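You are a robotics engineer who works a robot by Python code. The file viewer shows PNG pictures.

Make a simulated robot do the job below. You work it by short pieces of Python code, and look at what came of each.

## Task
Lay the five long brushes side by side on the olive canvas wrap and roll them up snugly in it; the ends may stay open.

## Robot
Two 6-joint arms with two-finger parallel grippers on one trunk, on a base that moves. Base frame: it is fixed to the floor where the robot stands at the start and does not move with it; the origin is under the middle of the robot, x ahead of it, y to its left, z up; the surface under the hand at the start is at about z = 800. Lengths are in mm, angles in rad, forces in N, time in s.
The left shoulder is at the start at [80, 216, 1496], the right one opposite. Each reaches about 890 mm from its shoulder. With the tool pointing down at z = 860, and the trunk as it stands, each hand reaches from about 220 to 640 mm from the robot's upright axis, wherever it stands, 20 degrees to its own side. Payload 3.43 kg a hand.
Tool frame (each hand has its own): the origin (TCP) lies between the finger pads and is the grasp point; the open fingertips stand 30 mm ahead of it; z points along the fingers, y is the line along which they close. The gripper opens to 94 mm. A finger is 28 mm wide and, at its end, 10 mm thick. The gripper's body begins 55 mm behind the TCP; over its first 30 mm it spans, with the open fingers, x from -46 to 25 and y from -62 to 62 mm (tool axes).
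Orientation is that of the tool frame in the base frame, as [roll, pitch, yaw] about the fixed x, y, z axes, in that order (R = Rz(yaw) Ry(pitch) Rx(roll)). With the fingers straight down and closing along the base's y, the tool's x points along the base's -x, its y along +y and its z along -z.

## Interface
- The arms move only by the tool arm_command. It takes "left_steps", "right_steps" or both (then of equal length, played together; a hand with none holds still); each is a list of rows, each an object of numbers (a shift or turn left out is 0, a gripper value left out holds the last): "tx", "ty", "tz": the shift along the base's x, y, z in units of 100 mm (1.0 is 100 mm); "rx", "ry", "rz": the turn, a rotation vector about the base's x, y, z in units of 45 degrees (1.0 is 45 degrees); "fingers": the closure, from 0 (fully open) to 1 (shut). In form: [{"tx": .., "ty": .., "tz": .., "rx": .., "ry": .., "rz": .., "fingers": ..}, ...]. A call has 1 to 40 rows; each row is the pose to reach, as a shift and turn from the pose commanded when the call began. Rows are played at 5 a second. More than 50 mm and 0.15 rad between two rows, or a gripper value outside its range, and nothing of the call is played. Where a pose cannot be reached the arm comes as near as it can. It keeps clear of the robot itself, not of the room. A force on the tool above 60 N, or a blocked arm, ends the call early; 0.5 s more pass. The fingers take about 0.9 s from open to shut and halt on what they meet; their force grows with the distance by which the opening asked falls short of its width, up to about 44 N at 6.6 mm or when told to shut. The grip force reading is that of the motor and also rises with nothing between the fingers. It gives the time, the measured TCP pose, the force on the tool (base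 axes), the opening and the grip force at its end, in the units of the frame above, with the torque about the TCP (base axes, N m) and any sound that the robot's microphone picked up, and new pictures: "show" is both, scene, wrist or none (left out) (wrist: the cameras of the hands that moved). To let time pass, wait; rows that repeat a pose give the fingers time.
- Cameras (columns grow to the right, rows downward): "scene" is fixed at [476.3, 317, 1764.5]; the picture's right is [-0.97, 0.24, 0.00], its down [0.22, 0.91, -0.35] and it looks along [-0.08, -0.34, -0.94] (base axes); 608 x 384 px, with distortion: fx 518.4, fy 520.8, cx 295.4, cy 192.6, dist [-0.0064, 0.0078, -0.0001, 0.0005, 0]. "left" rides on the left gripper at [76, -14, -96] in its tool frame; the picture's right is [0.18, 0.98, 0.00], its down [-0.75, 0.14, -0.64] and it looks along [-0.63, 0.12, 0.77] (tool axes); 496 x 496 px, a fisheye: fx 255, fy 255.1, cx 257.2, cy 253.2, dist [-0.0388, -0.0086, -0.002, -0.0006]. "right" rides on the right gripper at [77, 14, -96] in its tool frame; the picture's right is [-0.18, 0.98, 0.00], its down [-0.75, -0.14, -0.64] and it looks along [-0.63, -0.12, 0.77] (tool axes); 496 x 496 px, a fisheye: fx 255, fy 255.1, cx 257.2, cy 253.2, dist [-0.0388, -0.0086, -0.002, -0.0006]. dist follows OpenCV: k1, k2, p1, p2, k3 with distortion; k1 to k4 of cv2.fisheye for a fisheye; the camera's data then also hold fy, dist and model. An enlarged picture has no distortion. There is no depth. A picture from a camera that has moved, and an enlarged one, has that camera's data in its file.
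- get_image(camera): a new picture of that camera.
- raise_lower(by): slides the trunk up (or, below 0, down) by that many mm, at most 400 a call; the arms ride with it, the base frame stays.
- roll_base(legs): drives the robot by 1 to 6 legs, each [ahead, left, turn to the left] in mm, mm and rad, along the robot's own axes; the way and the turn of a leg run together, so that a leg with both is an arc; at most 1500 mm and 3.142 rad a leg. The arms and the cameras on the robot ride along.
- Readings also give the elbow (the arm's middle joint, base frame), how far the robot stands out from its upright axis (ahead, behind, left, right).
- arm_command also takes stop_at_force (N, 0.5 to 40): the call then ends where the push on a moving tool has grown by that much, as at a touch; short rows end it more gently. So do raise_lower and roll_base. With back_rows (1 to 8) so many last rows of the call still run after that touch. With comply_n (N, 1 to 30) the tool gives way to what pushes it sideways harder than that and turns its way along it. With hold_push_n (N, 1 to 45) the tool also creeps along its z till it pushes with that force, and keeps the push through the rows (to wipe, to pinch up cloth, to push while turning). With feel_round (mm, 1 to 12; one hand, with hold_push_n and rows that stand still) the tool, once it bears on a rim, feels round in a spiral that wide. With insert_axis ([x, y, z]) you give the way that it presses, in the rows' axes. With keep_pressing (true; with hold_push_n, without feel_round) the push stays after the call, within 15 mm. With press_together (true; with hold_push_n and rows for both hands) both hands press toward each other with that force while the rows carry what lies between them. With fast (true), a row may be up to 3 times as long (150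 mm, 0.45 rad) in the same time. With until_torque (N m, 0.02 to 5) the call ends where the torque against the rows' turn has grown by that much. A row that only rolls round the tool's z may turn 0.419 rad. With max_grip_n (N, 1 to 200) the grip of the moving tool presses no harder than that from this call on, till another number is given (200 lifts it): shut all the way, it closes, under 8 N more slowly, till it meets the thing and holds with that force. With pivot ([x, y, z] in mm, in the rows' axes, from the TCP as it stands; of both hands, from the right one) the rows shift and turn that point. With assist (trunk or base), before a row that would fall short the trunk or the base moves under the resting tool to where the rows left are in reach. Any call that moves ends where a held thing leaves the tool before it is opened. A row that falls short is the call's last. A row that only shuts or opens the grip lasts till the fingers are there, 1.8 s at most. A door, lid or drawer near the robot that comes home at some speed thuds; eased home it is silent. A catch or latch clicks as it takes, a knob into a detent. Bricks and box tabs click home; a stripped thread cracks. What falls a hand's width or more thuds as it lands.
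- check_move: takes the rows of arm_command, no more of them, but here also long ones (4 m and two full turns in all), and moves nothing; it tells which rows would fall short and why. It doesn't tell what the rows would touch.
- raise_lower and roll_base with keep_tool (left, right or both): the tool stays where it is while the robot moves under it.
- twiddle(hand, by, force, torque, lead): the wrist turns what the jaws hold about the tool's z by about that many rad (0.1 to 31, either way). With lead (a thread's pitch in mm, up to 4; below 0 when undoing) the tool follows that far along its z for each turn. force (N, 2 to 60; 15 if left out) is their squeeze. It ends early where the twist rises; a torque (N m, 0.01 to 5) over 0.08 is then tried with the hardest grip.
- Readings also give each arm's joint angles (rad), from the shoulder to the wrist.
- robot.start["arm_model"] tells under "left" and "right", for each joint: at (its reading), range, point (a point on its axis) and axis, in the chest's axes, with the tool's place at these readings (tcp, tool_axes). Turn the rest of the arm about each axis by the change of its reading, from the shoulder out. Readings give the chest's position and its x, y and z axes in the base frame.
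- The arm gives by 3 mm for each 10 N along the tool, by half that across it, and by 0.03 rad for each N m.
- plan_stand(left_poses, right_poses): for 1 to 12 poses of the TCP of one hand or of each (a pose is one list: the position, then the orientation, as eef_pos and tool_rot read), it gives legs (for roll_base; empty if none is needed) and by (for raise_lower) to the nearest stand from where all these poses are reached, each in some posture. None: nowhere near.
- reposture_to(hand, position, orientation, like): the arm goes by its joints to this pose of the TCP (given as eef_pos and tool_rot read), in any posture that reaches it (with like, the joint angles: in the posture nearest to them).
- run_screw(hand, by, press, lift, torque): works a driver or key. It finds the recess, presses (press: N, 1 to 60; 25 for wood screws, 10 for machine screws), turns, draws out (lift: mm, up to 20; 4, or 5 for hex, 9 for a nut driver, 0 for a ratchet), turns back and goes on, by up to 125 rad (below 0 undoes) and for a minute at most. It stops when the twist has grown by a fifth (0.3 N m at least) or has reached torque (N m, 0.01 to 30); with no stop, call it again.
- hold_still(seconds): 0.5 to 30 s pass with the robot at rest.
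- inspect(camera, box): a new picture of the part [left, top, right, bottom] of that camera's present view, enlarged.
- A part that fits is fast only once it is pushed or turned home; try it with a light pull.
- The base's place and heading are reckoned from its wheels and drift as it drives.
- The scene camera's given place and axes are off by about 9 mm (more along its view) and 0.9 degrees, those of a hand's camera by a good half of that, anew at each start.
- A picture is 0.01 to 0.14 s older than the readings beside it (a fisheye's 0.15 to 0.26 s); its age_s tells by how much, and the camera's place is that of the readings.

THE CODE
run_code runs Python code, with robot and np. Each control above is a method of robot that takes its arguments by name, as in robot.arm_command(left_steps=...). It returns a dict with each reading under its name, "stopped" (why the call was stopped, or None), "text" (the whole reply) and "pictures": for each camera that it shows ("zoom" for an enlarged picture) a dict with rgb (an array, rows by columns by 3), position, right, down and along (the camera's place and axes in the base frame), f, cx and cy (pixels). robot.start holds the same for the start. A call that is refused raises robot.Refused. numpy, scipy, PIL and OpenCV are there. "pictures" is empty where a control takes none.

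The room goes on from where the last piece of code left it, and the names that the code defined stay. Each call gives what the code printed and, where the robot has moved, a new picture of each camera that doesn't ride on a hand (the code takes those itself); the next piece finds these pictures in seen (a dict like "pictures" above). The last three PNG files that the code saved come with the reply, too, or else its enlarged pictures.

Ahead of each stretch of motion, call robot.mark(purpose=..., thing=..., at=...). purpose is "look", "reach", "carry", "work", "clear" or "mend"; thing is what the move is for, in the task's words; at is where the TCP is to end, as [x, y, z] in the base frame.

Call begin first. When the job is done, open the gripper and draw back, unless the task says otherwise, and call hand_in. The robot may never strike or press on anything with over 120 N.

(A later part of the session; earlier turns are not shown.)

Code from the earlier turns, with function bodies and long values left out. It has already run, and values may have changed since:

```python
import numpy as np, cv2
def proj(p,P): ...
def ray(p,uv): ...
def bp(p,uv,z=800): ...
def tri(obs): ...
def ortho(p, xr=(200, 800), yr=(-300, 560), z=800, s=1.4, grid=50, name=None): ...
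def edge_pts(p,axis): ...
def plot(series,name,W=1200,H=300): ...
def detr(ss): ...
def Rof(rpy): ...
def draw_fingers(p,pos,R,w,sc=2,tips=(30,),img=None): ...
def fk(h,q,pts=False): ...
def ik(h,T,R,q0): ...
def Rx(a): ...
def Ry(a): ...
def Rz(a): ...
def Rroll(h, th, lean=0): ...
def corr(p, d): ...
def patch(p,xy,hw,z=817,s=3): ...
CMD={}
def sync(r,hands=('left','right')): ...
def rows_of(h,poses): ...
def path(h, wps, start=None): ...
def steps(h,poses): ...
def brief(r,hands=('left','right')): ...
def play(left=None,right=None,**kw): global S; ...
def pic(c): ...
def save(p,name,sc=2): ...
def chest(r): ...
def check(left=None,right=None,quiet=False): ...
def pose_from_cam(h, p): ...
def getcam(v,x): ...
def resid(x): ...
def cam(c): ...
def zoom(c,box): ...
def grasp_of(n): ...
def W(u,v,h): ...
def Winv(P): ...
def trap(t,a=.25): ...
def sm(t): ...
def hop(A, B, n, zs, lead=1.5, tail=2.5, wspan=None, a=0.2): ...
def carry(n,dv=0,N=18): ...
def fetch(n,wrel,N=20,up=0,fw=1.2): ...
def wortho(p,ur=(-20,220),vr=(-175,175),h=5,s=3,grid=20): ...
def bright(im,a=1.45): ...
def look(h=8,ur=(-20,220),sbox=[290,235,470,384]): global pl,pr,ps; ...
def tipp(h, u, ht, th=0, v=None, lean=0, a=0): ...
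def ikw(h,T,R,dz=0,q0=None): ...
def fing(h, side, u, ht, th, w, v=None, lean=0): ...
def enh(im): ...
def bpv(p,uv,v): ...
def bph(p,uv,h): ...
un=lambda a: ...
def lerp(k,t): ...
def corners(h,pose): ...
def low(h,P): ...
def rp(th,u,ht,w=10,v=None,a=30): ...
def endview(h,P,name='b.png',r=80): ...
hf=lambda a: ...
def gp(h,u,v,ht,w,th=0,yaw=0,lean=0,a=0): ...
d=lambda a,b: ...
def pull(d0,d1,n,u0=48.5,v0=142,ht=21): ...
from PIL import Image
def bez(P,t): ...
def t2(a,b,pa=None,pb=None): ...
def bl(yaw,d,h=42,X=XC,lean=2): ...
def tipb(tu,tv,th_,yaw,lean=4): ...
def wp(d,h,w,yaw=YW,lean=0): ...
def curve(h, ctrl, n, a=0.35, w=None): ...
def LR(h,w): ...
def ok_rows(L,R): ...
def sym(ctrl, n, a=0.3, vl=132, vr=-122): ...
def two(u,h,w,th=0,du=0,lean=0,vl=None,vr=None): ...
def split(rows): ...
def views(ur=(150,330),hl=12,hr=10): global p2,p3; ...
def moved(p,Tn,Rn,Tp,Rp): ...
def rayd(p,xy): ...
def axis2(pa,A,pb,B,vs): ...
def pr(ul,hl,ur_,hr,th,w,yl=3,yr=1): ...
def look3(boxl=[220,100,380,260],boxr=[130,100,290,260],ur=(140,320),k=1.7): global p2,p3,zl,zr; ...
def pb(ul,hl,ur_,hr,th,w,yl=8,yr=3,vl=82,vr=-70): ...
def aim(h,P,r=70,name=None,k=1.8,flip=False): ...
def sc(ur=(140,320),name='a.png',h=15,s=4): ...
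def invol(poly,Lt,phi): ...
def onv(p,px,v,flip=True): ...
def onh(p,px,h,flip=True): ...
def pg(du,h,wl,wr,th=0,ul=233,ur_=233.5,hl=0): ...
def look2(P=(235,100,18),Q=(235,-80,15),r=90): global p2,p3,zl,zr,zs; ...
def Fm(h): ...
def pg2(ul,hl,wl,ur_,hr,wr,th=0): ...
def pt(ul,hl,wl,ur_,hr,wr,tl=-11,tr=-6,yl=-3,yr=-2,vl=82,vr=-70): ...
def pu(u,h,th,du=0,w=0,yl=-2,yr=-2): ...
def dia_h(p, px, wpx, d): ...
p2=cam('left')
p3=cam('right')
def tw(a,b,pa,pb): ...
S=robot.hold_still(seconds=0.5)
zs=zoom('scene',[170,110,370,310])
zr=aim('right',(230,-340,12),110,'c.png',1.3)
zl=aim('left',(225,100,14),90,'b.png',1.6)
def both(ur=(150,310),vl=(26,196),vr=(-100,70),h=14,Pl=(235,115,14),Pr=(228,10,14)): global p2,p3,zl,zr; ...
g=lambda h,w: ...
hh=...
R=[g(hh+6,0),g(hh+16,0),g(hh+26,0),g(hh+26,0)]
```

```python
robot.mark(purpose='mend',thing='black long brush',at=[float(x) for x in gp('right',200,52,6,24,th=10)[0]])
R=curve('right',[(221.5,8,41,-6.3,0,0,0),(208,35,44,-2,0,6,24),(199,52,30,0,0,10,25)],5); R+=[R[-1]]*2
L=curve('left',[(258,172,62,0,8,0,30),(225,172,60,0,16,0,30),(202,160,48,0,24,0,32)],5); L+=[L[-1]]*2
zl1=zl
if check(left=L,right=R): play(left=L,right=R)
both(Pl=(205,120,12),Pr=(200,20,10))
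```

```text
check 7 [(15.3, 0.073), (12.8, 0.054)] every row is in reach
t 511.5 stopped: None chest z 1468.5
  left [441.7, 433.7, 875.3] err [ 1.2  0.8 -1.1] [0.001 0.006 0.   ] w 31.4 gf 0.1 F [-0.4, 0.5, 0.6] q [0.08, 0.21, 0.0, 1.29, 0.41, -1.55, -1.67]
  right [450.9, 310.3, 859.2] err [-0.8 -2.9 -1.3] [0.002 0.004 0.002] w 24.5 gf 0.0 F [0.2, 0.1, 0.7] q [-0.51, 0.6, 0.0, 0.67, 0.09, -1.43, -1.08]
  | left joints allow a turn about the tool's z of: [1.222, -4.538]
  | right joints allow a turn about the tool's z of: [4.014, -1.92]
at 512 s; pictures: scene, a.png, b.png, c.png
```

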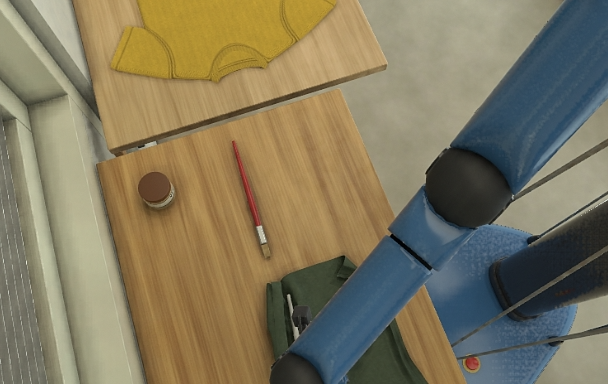

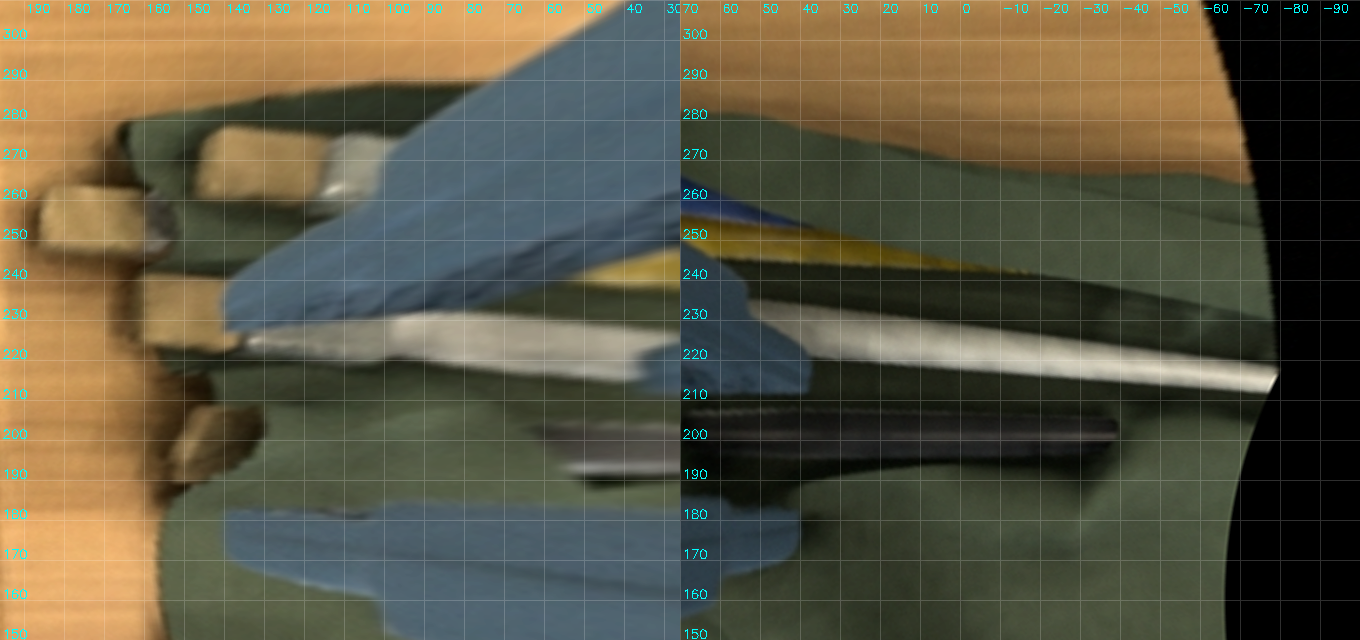

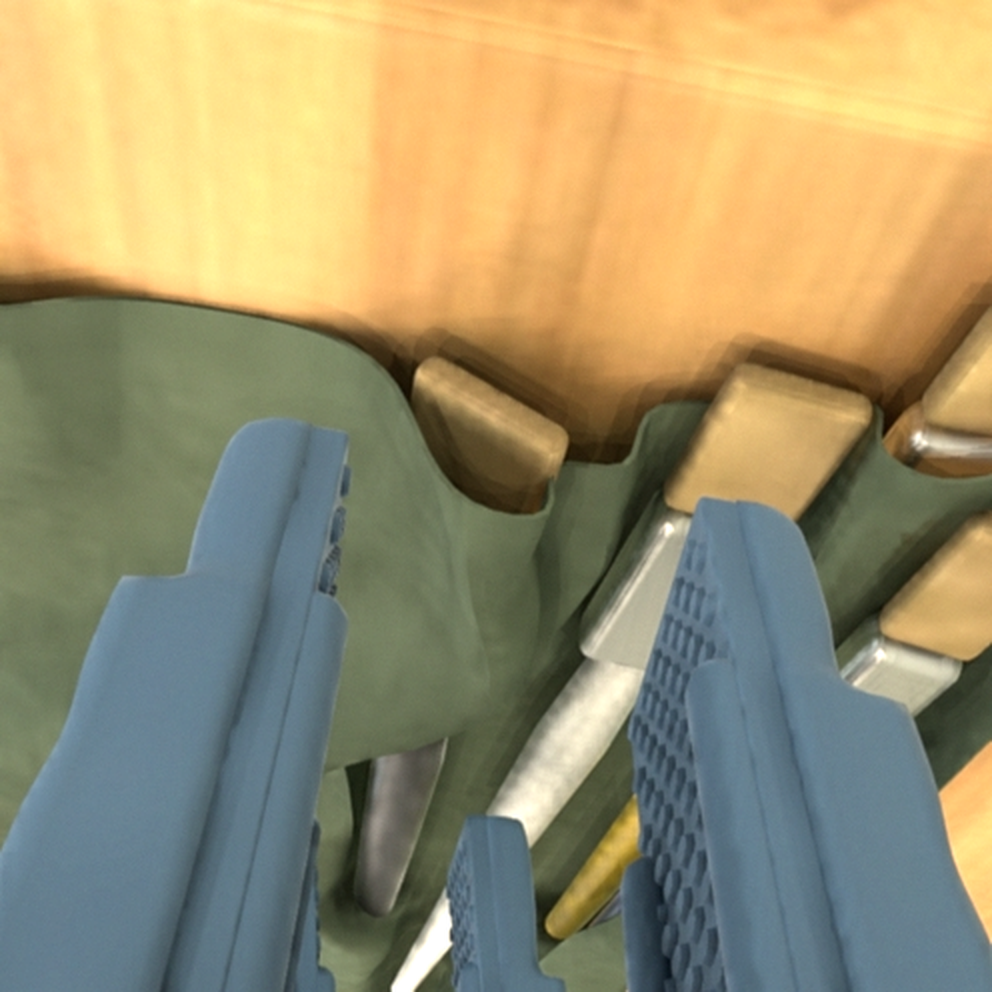

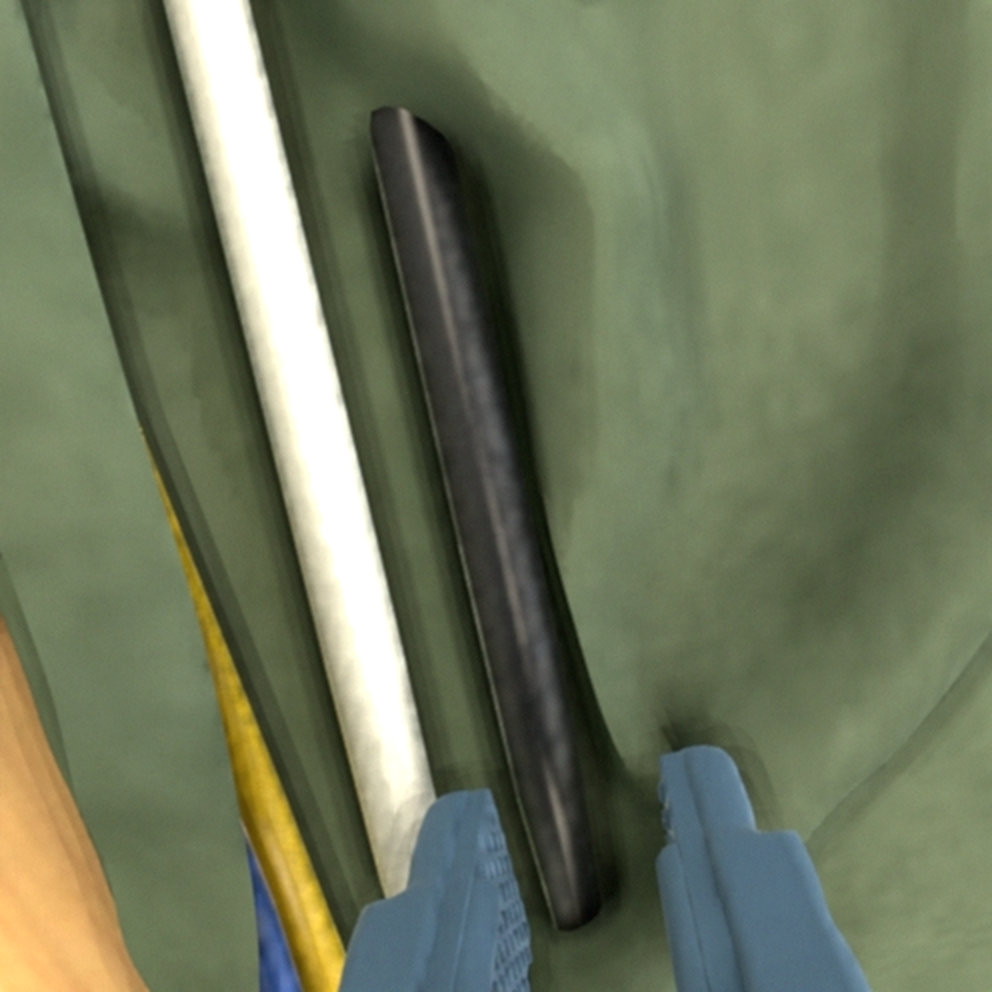

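```python
g=lambda h,w,th=10,u=200: gp('right',u,54,h,w,th=th,yaw=0)
for hs in ([22,16,13,13],[10,8,8],[6.5,6.5]):
    R=[g(h,22) for h in hs]
    if check(right=R,quiet=True): play(right=R)
    if Fm('right')[2]>2.2: break
both(Pl=(205,100,12),Pr=(200,25,10))
```

```text
t 513.1 stopped: None chest z 1468.5
  right [451.5, 312.5, 843.4] err [-1.1 -2.7 -0.1] [0.002 0.006 0.001] w 22.4 gf 0.1 F [-0.1, 0.7, -0.4] q [-0.52, 0.69, 0.0, 0.45, 0.09, -1.3, -1.09]
  | right joints allow a turn about the tool's z of: [4.014, -1.92]
t 514.0 stopped: None chest z 1468.5
  right [452.3, 314.0, 837.3] err [-0.3 -1.2 -1.2] [0.002 0.003 0.001] w 22.4 gf 0.1 F [-0.2, 0.1, 0.7] q [-0.52, 0.75, 0.0, 0.31, 0.1, -1.22, -1.09]
  | right joints allow a turn about the tool's z of: [4.014, -1.92]
t 514.6 stopped: None chest z 1468.5
  right [453.3, 314.4, 837.7] err [ 0.7 -0.8  0.7] [0.002 0.003 0.001] w 22.4 gf 0.0 F [-0.2, -0.1, 1.5] q [-0.52, 0.77, 0.0, 0.27, 0.1, -1.19, -1.1]
  | right joints allow a turn about the tool's z of: [4.014, -1.92]
at 517 s; pictures: scene, a.png, b.png, c.png
```

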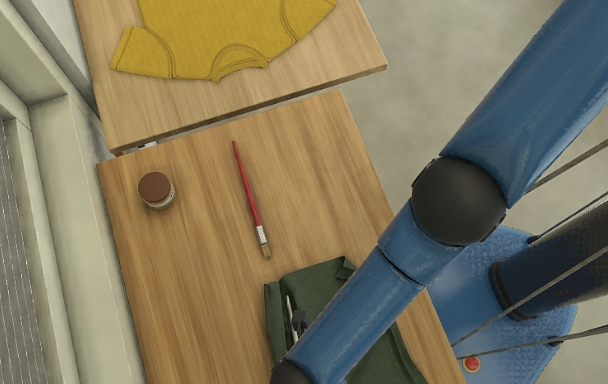

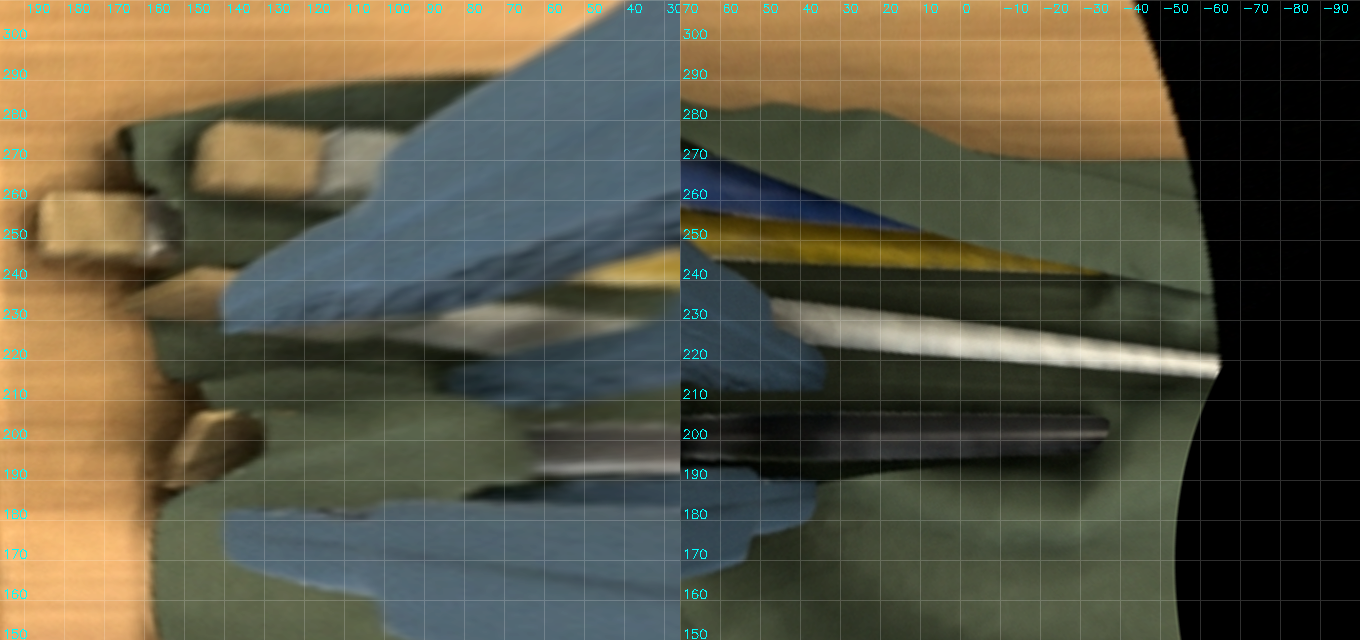

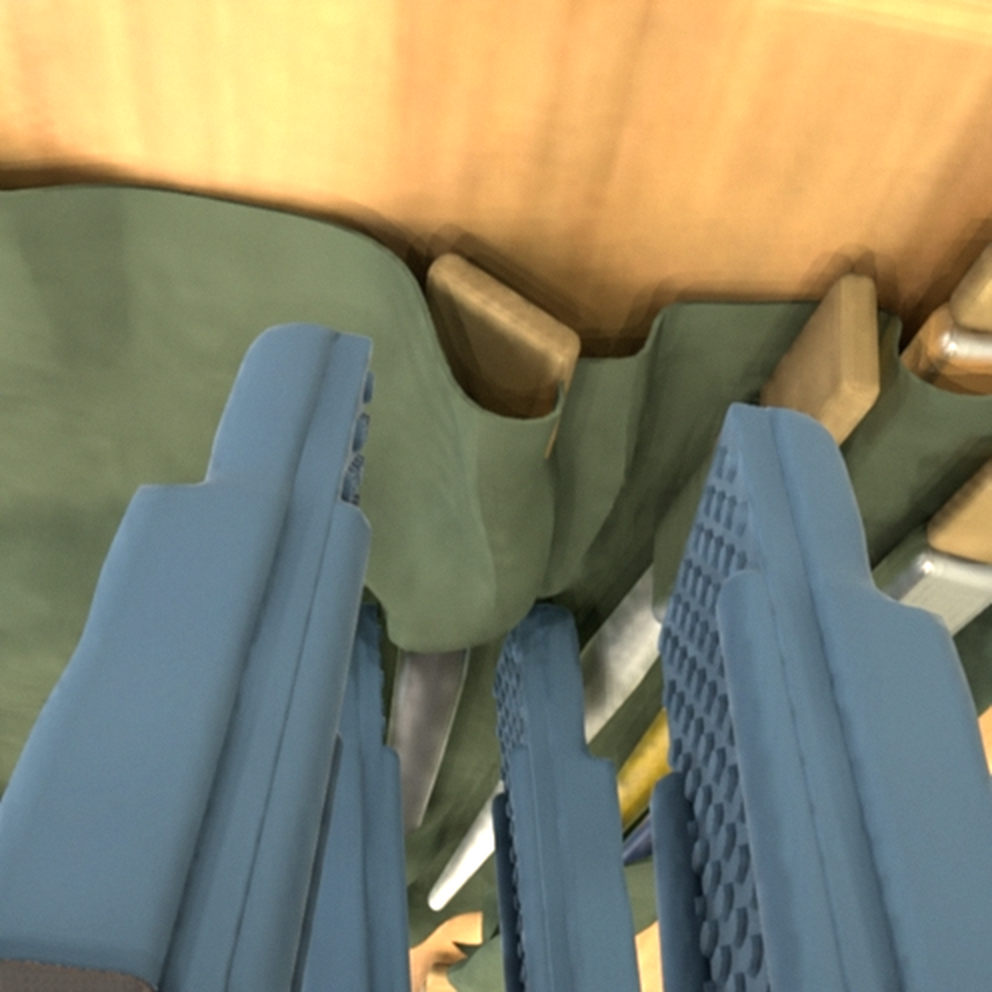

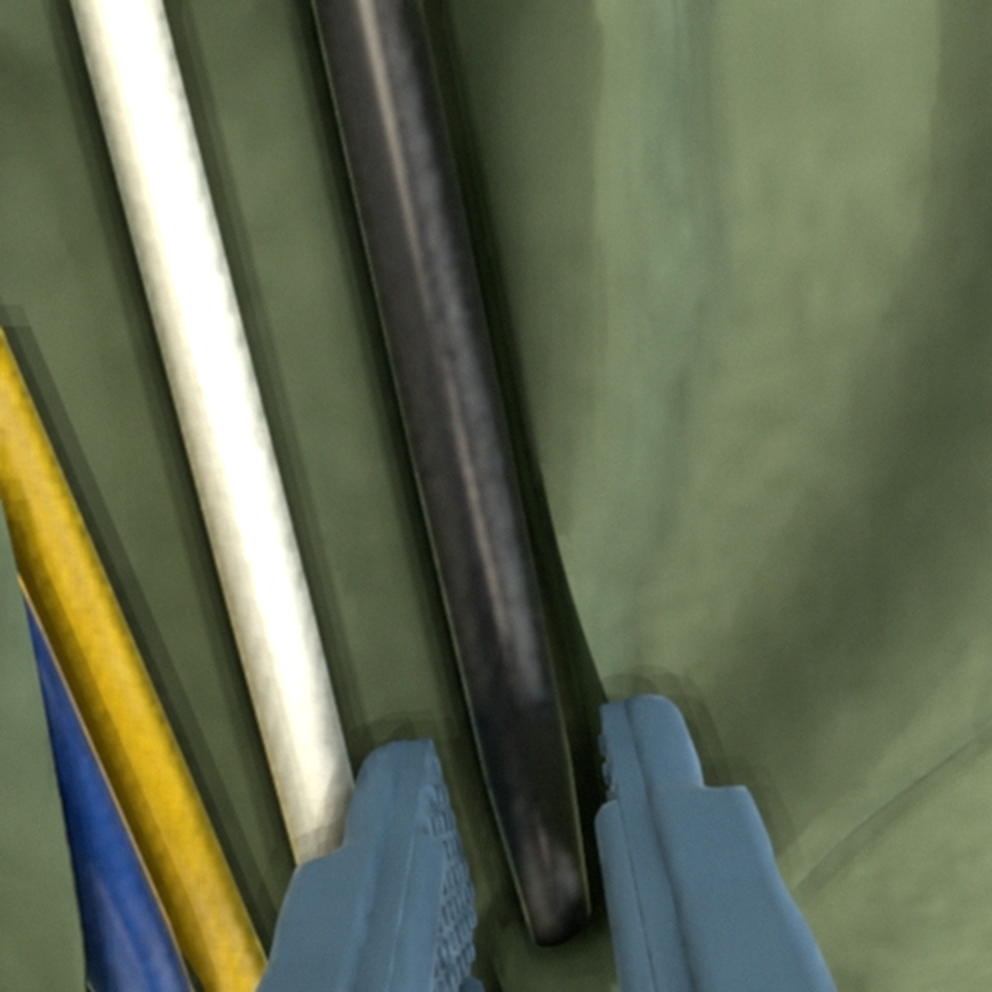

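```python
play(right=[g(7,0)])
def gb(u,h,th,w=0,v=54,lean=0): return gp('right',u,v,h,w,th=th,lean=lean,a=3)
R=[gb(200.5,13,6),gb(200.5,17,-1),gb(200.5,21,-9),gb(200.5,25,-17),gb(200.5,28,-25),gb(200.5,31,-33),gb(200.5,34,-40),gb(200.5,34,-40)]
if S['right_grip_width']>8 and check(right=R): play(right=R)
both(Pl=(205,110,22),Pr=(200,5,22))
```

```text
t 522.2 stopped: None chest z 1467.1
  right [453.6, 314.3, 838.2] err [ 1.  -0.9  0.7] [0.002 0.004 0.002] w 15.1 gf 44.5 F [0.0, -0.2, 0.7] q [-0.52, 0.74, 0.0, 0.34, 0.09, -1.23, -1.09]
  | right joints allow a turn about the tool's z of: [4.014, -1.92]
check 8 [(5.3, 0.14)] every row is in reach
t 524.4 stopped: None chest z 1467.2
  right [436.7, 318.1, 867.5] err [ 6.1  4.5 11.8] [0.002 0.004 0.004] w 15.1 gf 43.8 F [0.7, -0.5, -1.2] q [-0.76, 0.11, 0.0, 1.3, -0.57, -0.95, -0.58]
  | right joints allow a turn about the tool's z of: [3.491, -2.443]
at 525 s; pictures: scene, a.png, b.png, c.png
```

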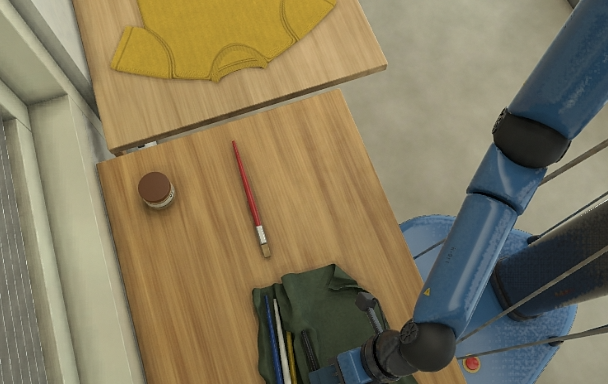

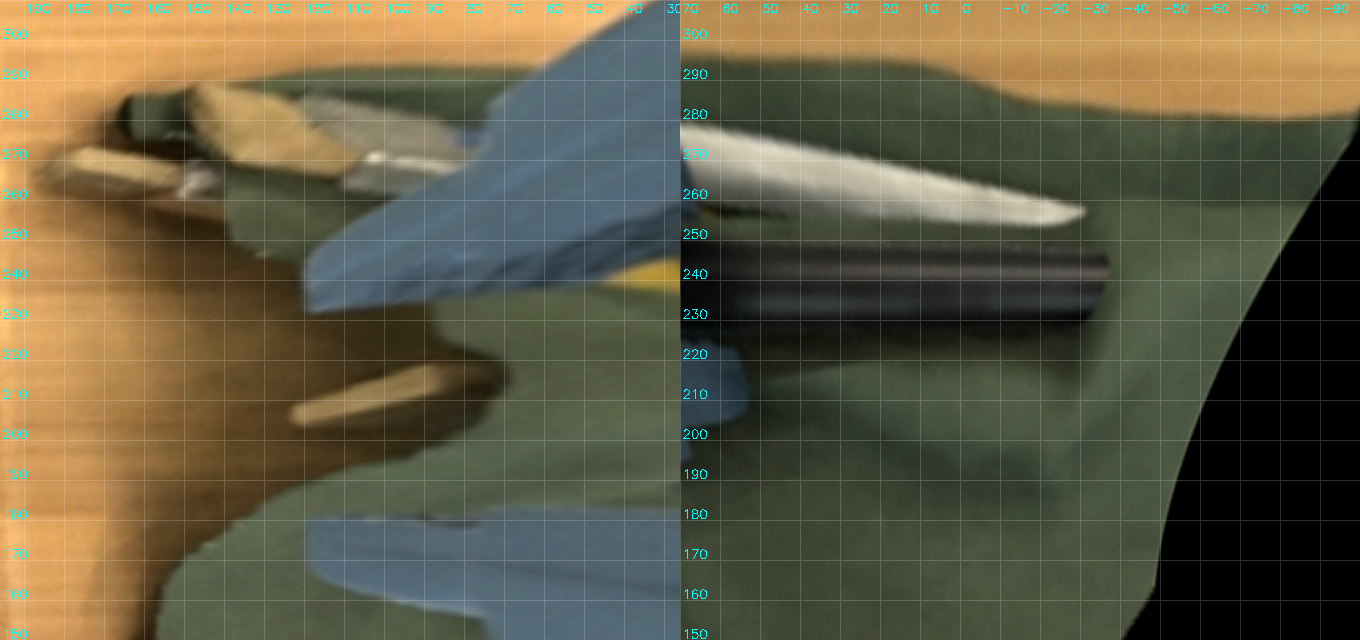

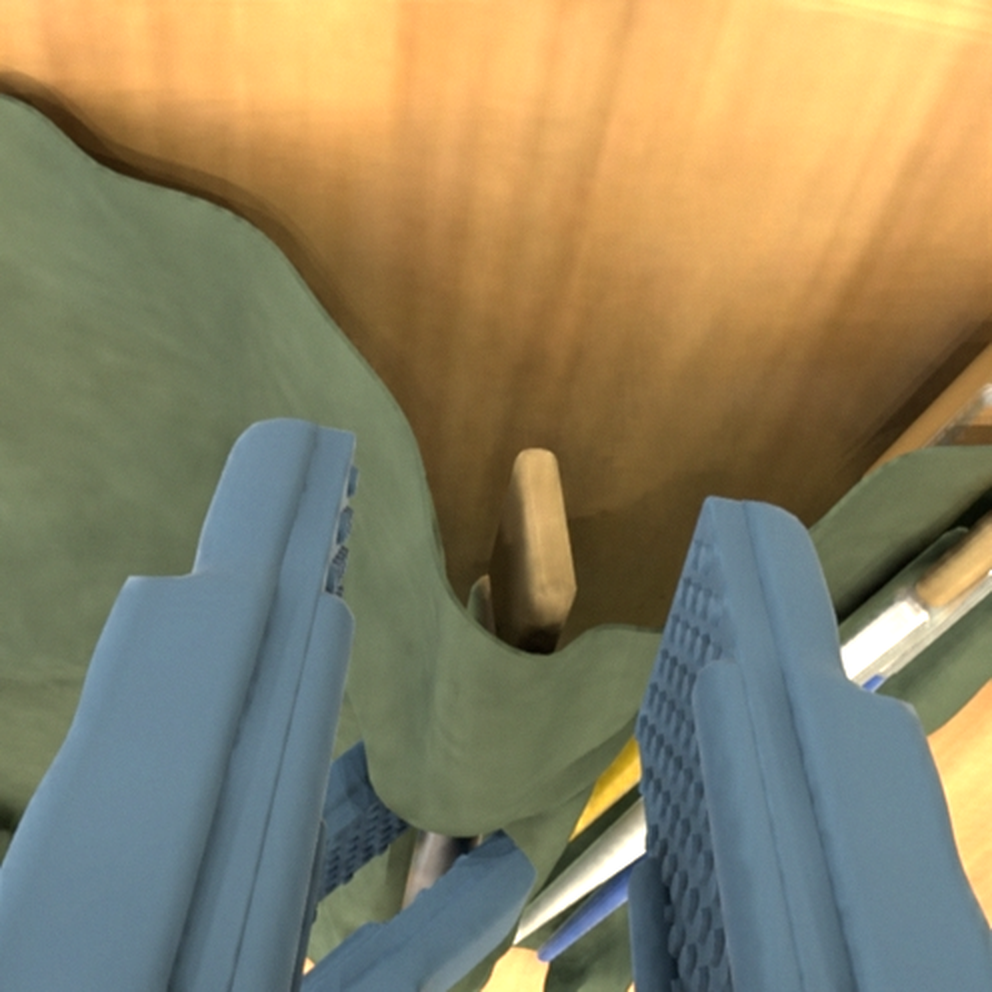

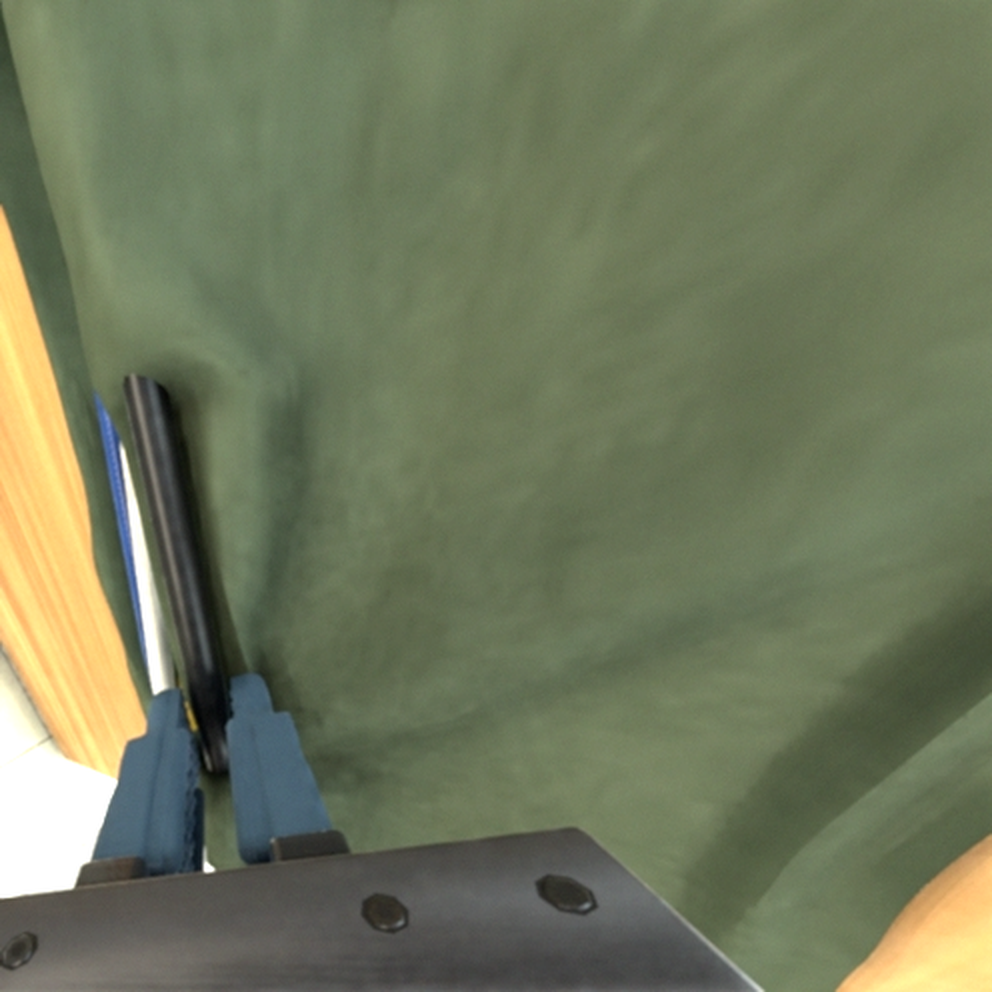

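```python
def tipw(h,r=None):
    r=r or S; T=np.array(r[h+'_eef_pos']); R_=Rof(r[h+'_tool_rot']); return Winv(T+R_[:,2]*30).round(1)
for h in CMD: print(h,tipw(h),Winv(CMD[h][0]+CMD[h][1][:,2]*30).round(1))
print(S['text'][:200])
print('black bristle top',tw((548,448),(537,455),zl,zl) if False else '')
zl=aim('left',(206,125,45),60,'b.png',1.8)
print(Winv(zl['position']))
zs=sc((140,340))
```

```text
left [202.6 160.9  64.3] [202. 160.  48.]
right [208.8  58.2  43.5] [202.4  54.   31.7]
time_s: 524.4
left_eef_pos: [441.2, 433.8, 892.7]
left_tool_rot: [-3.135, 0.417, 1.649]
left_wrist_force: [-0.2, 1.1, 0.1]
left_ft_torque: [-0.03, -0.02, -0.01]
left_grip_width: 31.4
left_grip_force: 
black bristle top 
[189.15777421 274.76810097 143.18925864]
at 525 s; pictures: b.png, a.png
```

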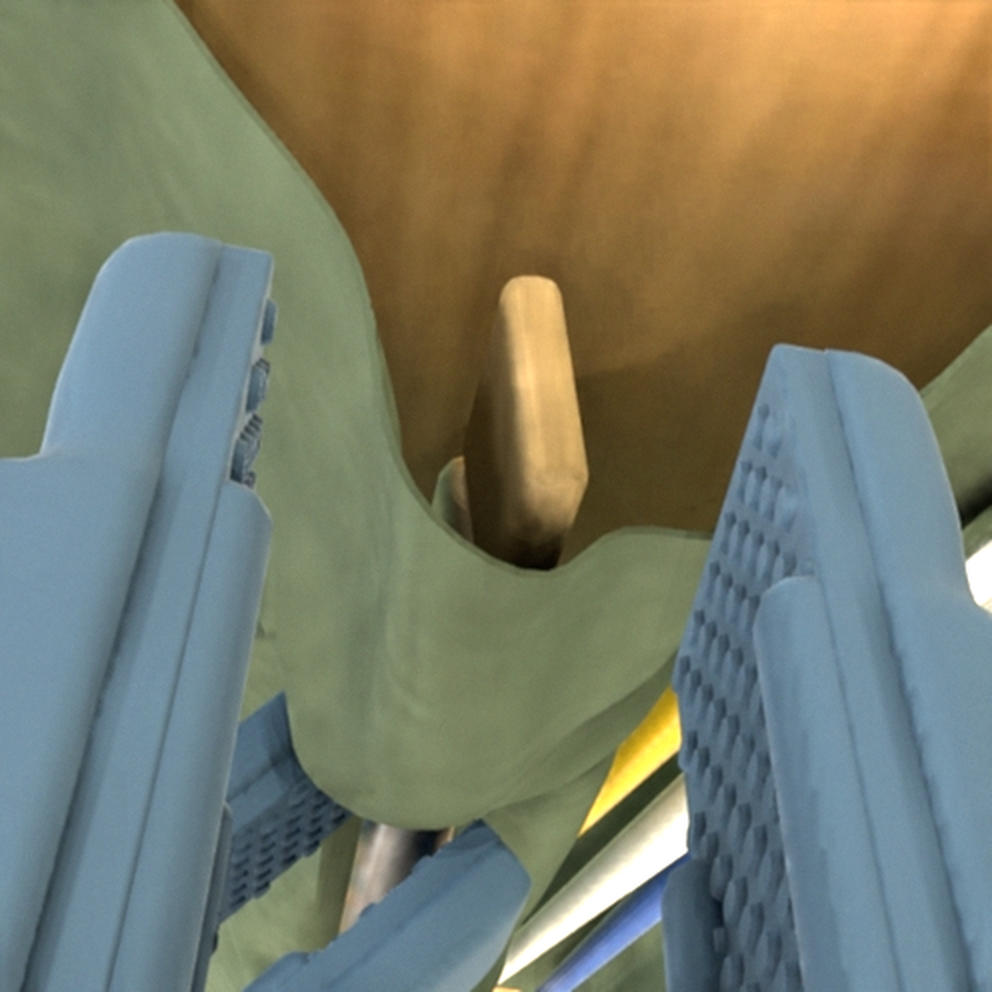

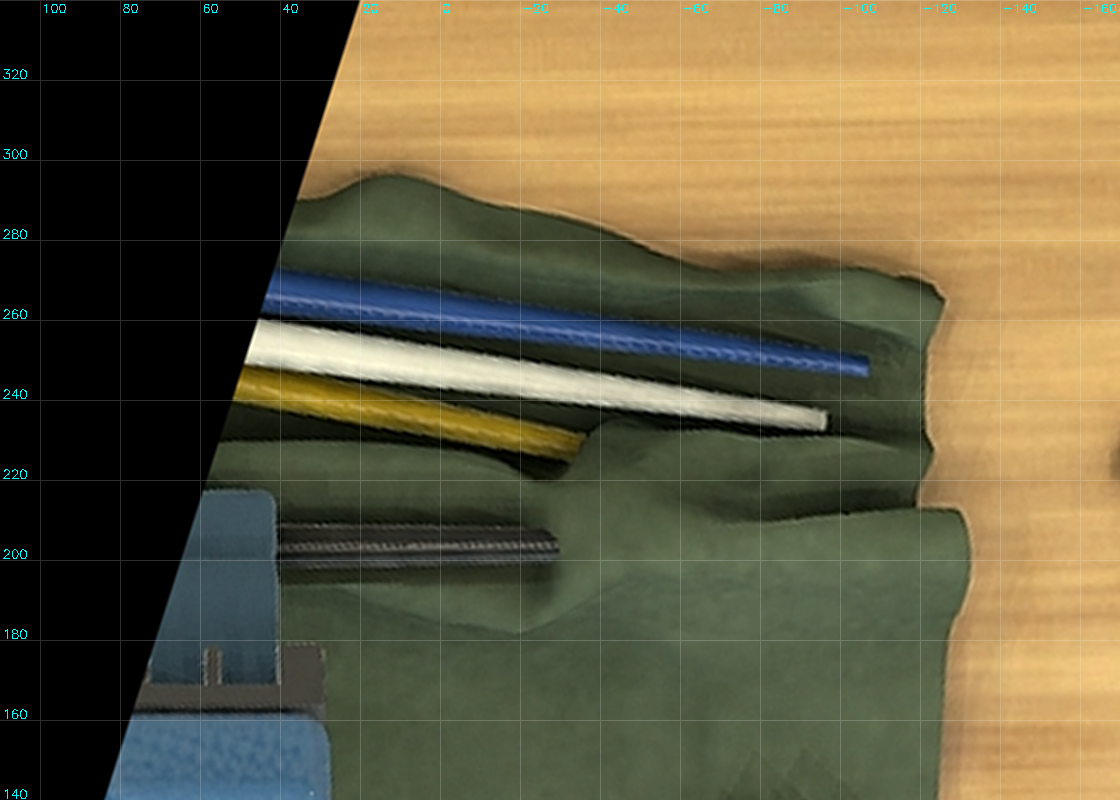

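```python
wl,wr=CMD['left'][2],0
sync(S); CMD['left'][2]=wl; CMD['right'][2]=0
def gb(u,h,th,w=0,v=58,lean=0,yaw=0): return gp('right',u,v,h,w,th=th,lean=lean,yaw=yaw,a=3)
gl=lambda v,h,w=27,ln=30,u=204.5: gp('left',u,v,h,w,lean=ln)
R=[gb(206.8,h,-40) for h in (44,40,36,32,29,28,28,28,28)]
L=[gl(150,64,30,26),gl(135,60,28,29),gl(120,53),gl(112,44),gl(110,34),gl(110,25),gl(110,18),gl(110,13),gl(110,13)]
print(low('left',L[-1:]),low('right',R[-1:]))
if check(left=L,right=R): play(left=L,right=R)
zl=aim('left',(206,115,25),70,'b.png',1.8); zs=sc((140,340))
```

```text
[6.0] [21.2]
check 9 [(16.3, 0.052), (4.0, 0.006)] every row is in reach
t 527.1 stopped: None chest z 1467.2
  left [444.9, 387.1, 841.8] err [-1.7  1.1  1.8] [ 0.007 -0.003  0.001] w 26.4 gf 0.0 F [0.7, 0.0, 0.3] q [0.01, 0.24, 0.0, 1.11, 0.53, -1.39, -1.7]
  right [437.6, 316.3, 849.2] err [ 1.  -1.7 -0.5] [0.001 0.004 0.004] w 15.1 gf 43.5 F [0.2, 0.3, -0.7] q [-0.76, 0.13, 0.0, 1.22, -0.6, -0.9, -0.54]
  | left joints allow a turn about the tool's z of: [1.222, -4.712]
  | right joints allow a turn about the tool's z of: [3.491, -2.443]
at 528 s; pictures: scene, b.png, a.png
```

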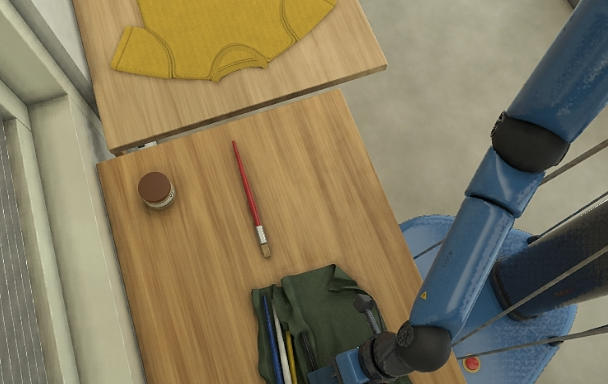

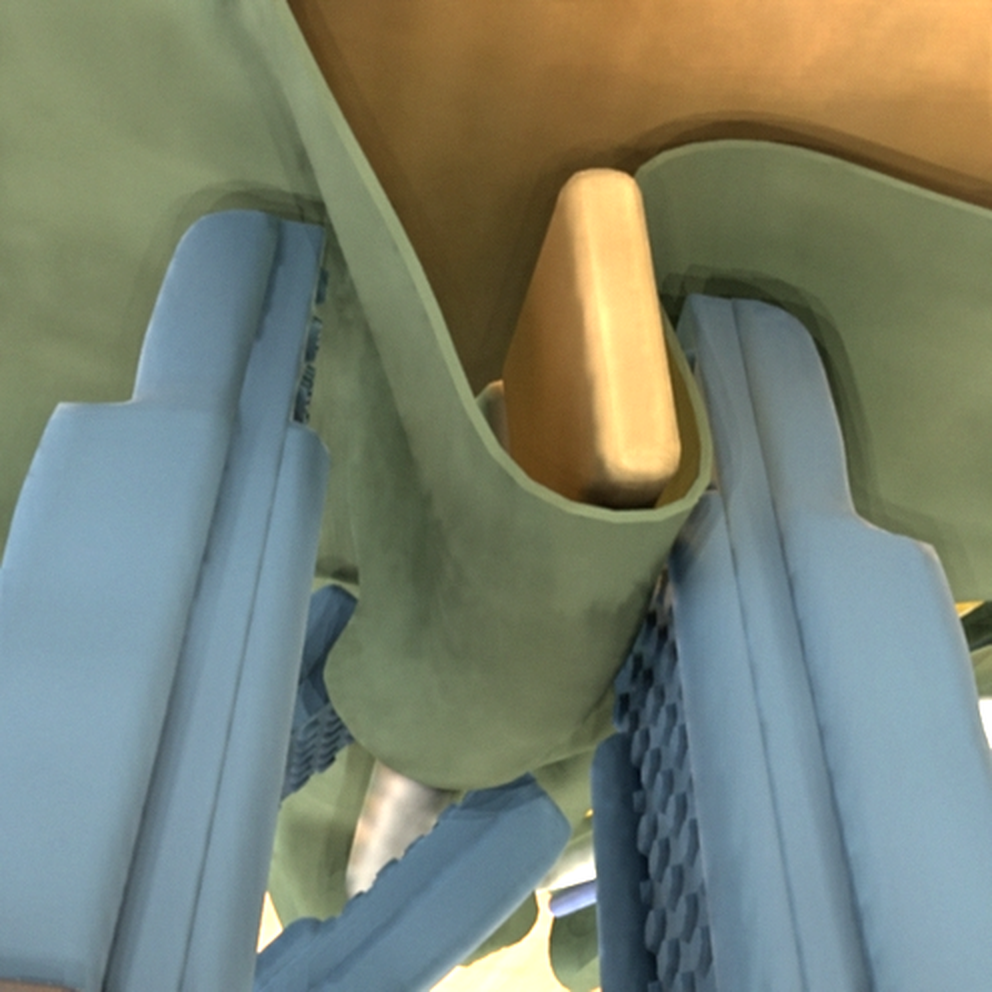

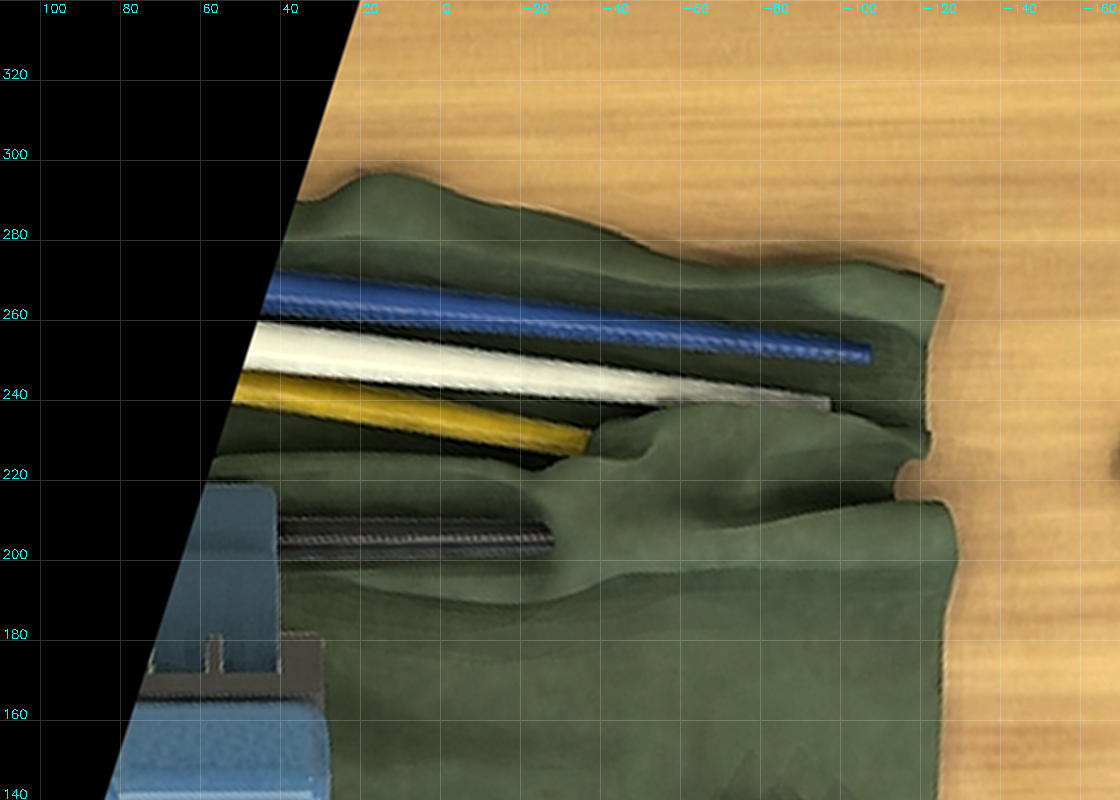

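```python
for hs in ([9,6,6],[4.5,4.5],[3.2,3.2]):
    L=[gl(110,h,u=207) for h in hs]
    if check(left=L,quiet=True): play(left=L)
    if Fm('left')[2]>5: break
for hs in ([31,35,35],[39,42,42]):
    R=[gb(206.8,h,-40) for h in hs]
    if check(right=R,quiet=True): play(right=R)
    print('left F',Fm('left'))
    if abs(Fm('right')[2])>6: break
zl=aim('left',(206,115,30),70,'b.png',1.8); zs=sc((140,340))
```

```text
t 532.8 stopped: None chest z 1467.2
  left [448.9, 386.3, 833.9] err [-0.1  0.1  0.9] [ 0.007 -0.003  0.001] w 26.4 gf 0.1 F [0.4, -0.4, 0.6] q [0.01, 0.26, 0.0, 1.06, 0.53, -1.36, -1.71]
  | left joints allow a turn about the tool's z of: [1.222, -4.712]
t 533.4 stopped: None chest z 1467.2
  left [448.9, 386.4, 833.5] err [-0.1  0.2  2. ] [ 0.005 -0.003  0.001] w 26.4 gf 0.0 F [-1.0, -0.6, 4.5] q [0.01, 0.26, 0.0, 1.06, 0.53, -1.36, -1.71]
  | left joints allow a turn about the tool's z of: [1.222, -4.712]
t 534.0 stopped: None chest z 1467.7
  left [448.8, 386.5, 833.4] err [-0.2  0.3  3.2] [ 0.005 -0.003  0.001] w 26.4 gf 0.0 F [-1.1, -0.5, 6.3] q [0.01, 0.26, 0.0, 1.06, 0.53, -1.36, -1.71]
  | left joints allow a turn about the tool's z of: [1.222, -4.712]
t 535.5 stopped: None chest z 1467.7
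  right [437.2, 316.7, 856.1] err [ 0.6 -1.3 -0.6] [-0.004  0.004  0.002] w 10.9 gf 44.0 F [-2.5, 0.9, -3.6] q [-0.76, 0.13, 0.0, 1.25, -0.59, -0.92, -0.56]
  | right joints allow a turn about the tool's z of: [3.491, -2.443]
left F [ 1.3 -1.4  8.5]
t 536.4 stopped: None chest z 1467.5
  right [436.0, 316.8, 860.4] err [-0.6 -1.2 -3.3] [-0.013  0.012  0.003] w 10.9 gf 43.7 F [-2.9, 1.2, -7.6] q [-0.76, 0.12, 0.0, 1.27, -0.58, -0.95, -0.58]
  | right joints allow a turn about the tool's z of: [3.491, -2.443]
left F [ 2.9 -2.3 10.1]
at 537 s; pictures: scene, b.png, a.png
```

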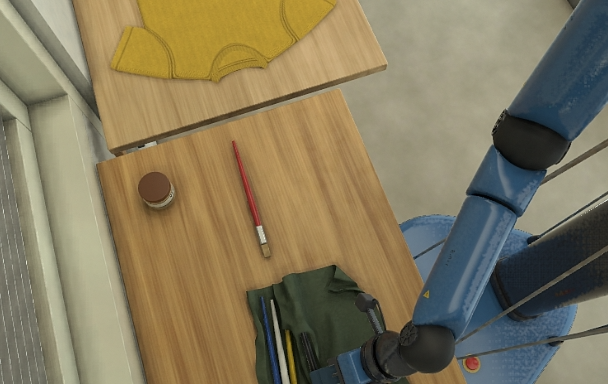

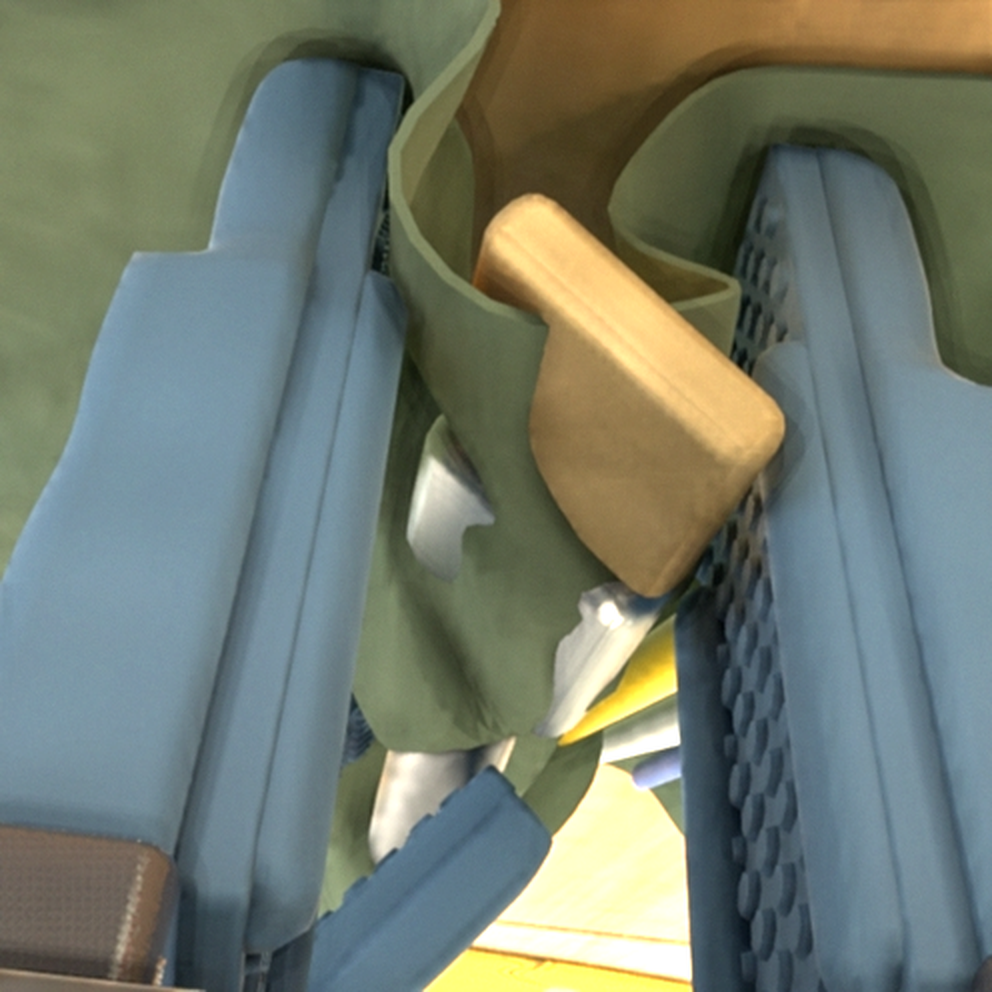

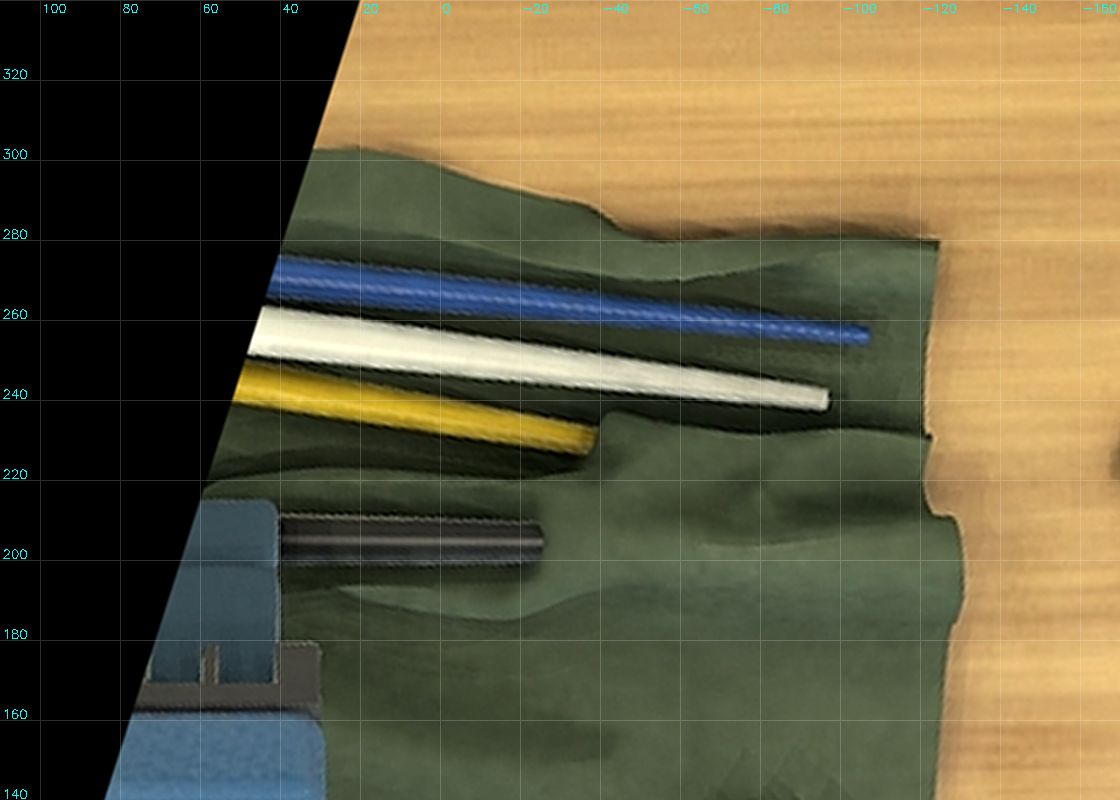

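```python
R=[gb(206.8,42,-46),gb(206.8,42,-52),gb(206.8,42,-58),gb(206.8,43,-62),gb(206.8,44,-65),gb(206.8,44,-65)]
print(low('right',R))
if check(right=R): play(right=R)
print('left F',Fm('left'))
zl=aim('left',(206,115,30),70,'b.png',1.8)
```

```text
[34.9, 34.6, 32.9, 26.8, 22.5, 22.5]
check 6 [(2.8, 0.105)] every row is in reach
t 538.0 stopped: None chest z 1467.6
  right [428.6, 315.4, 853.4] err [-0.9 -2.1 -3. ] [-0.021  0.013  0.009] w 11.0 gf 44.0 F [-4.1, 0.2, -8.6] q [-0.89, 0.09, 0.0, 1.04, -1.35, -0.8, 0.16]
  | right joints allow a turn about the tool's z of: [2.793, -3.142]
left F [ 3.9 -0.9  9.8]
at 538 s; pictures: scene, b.png
```

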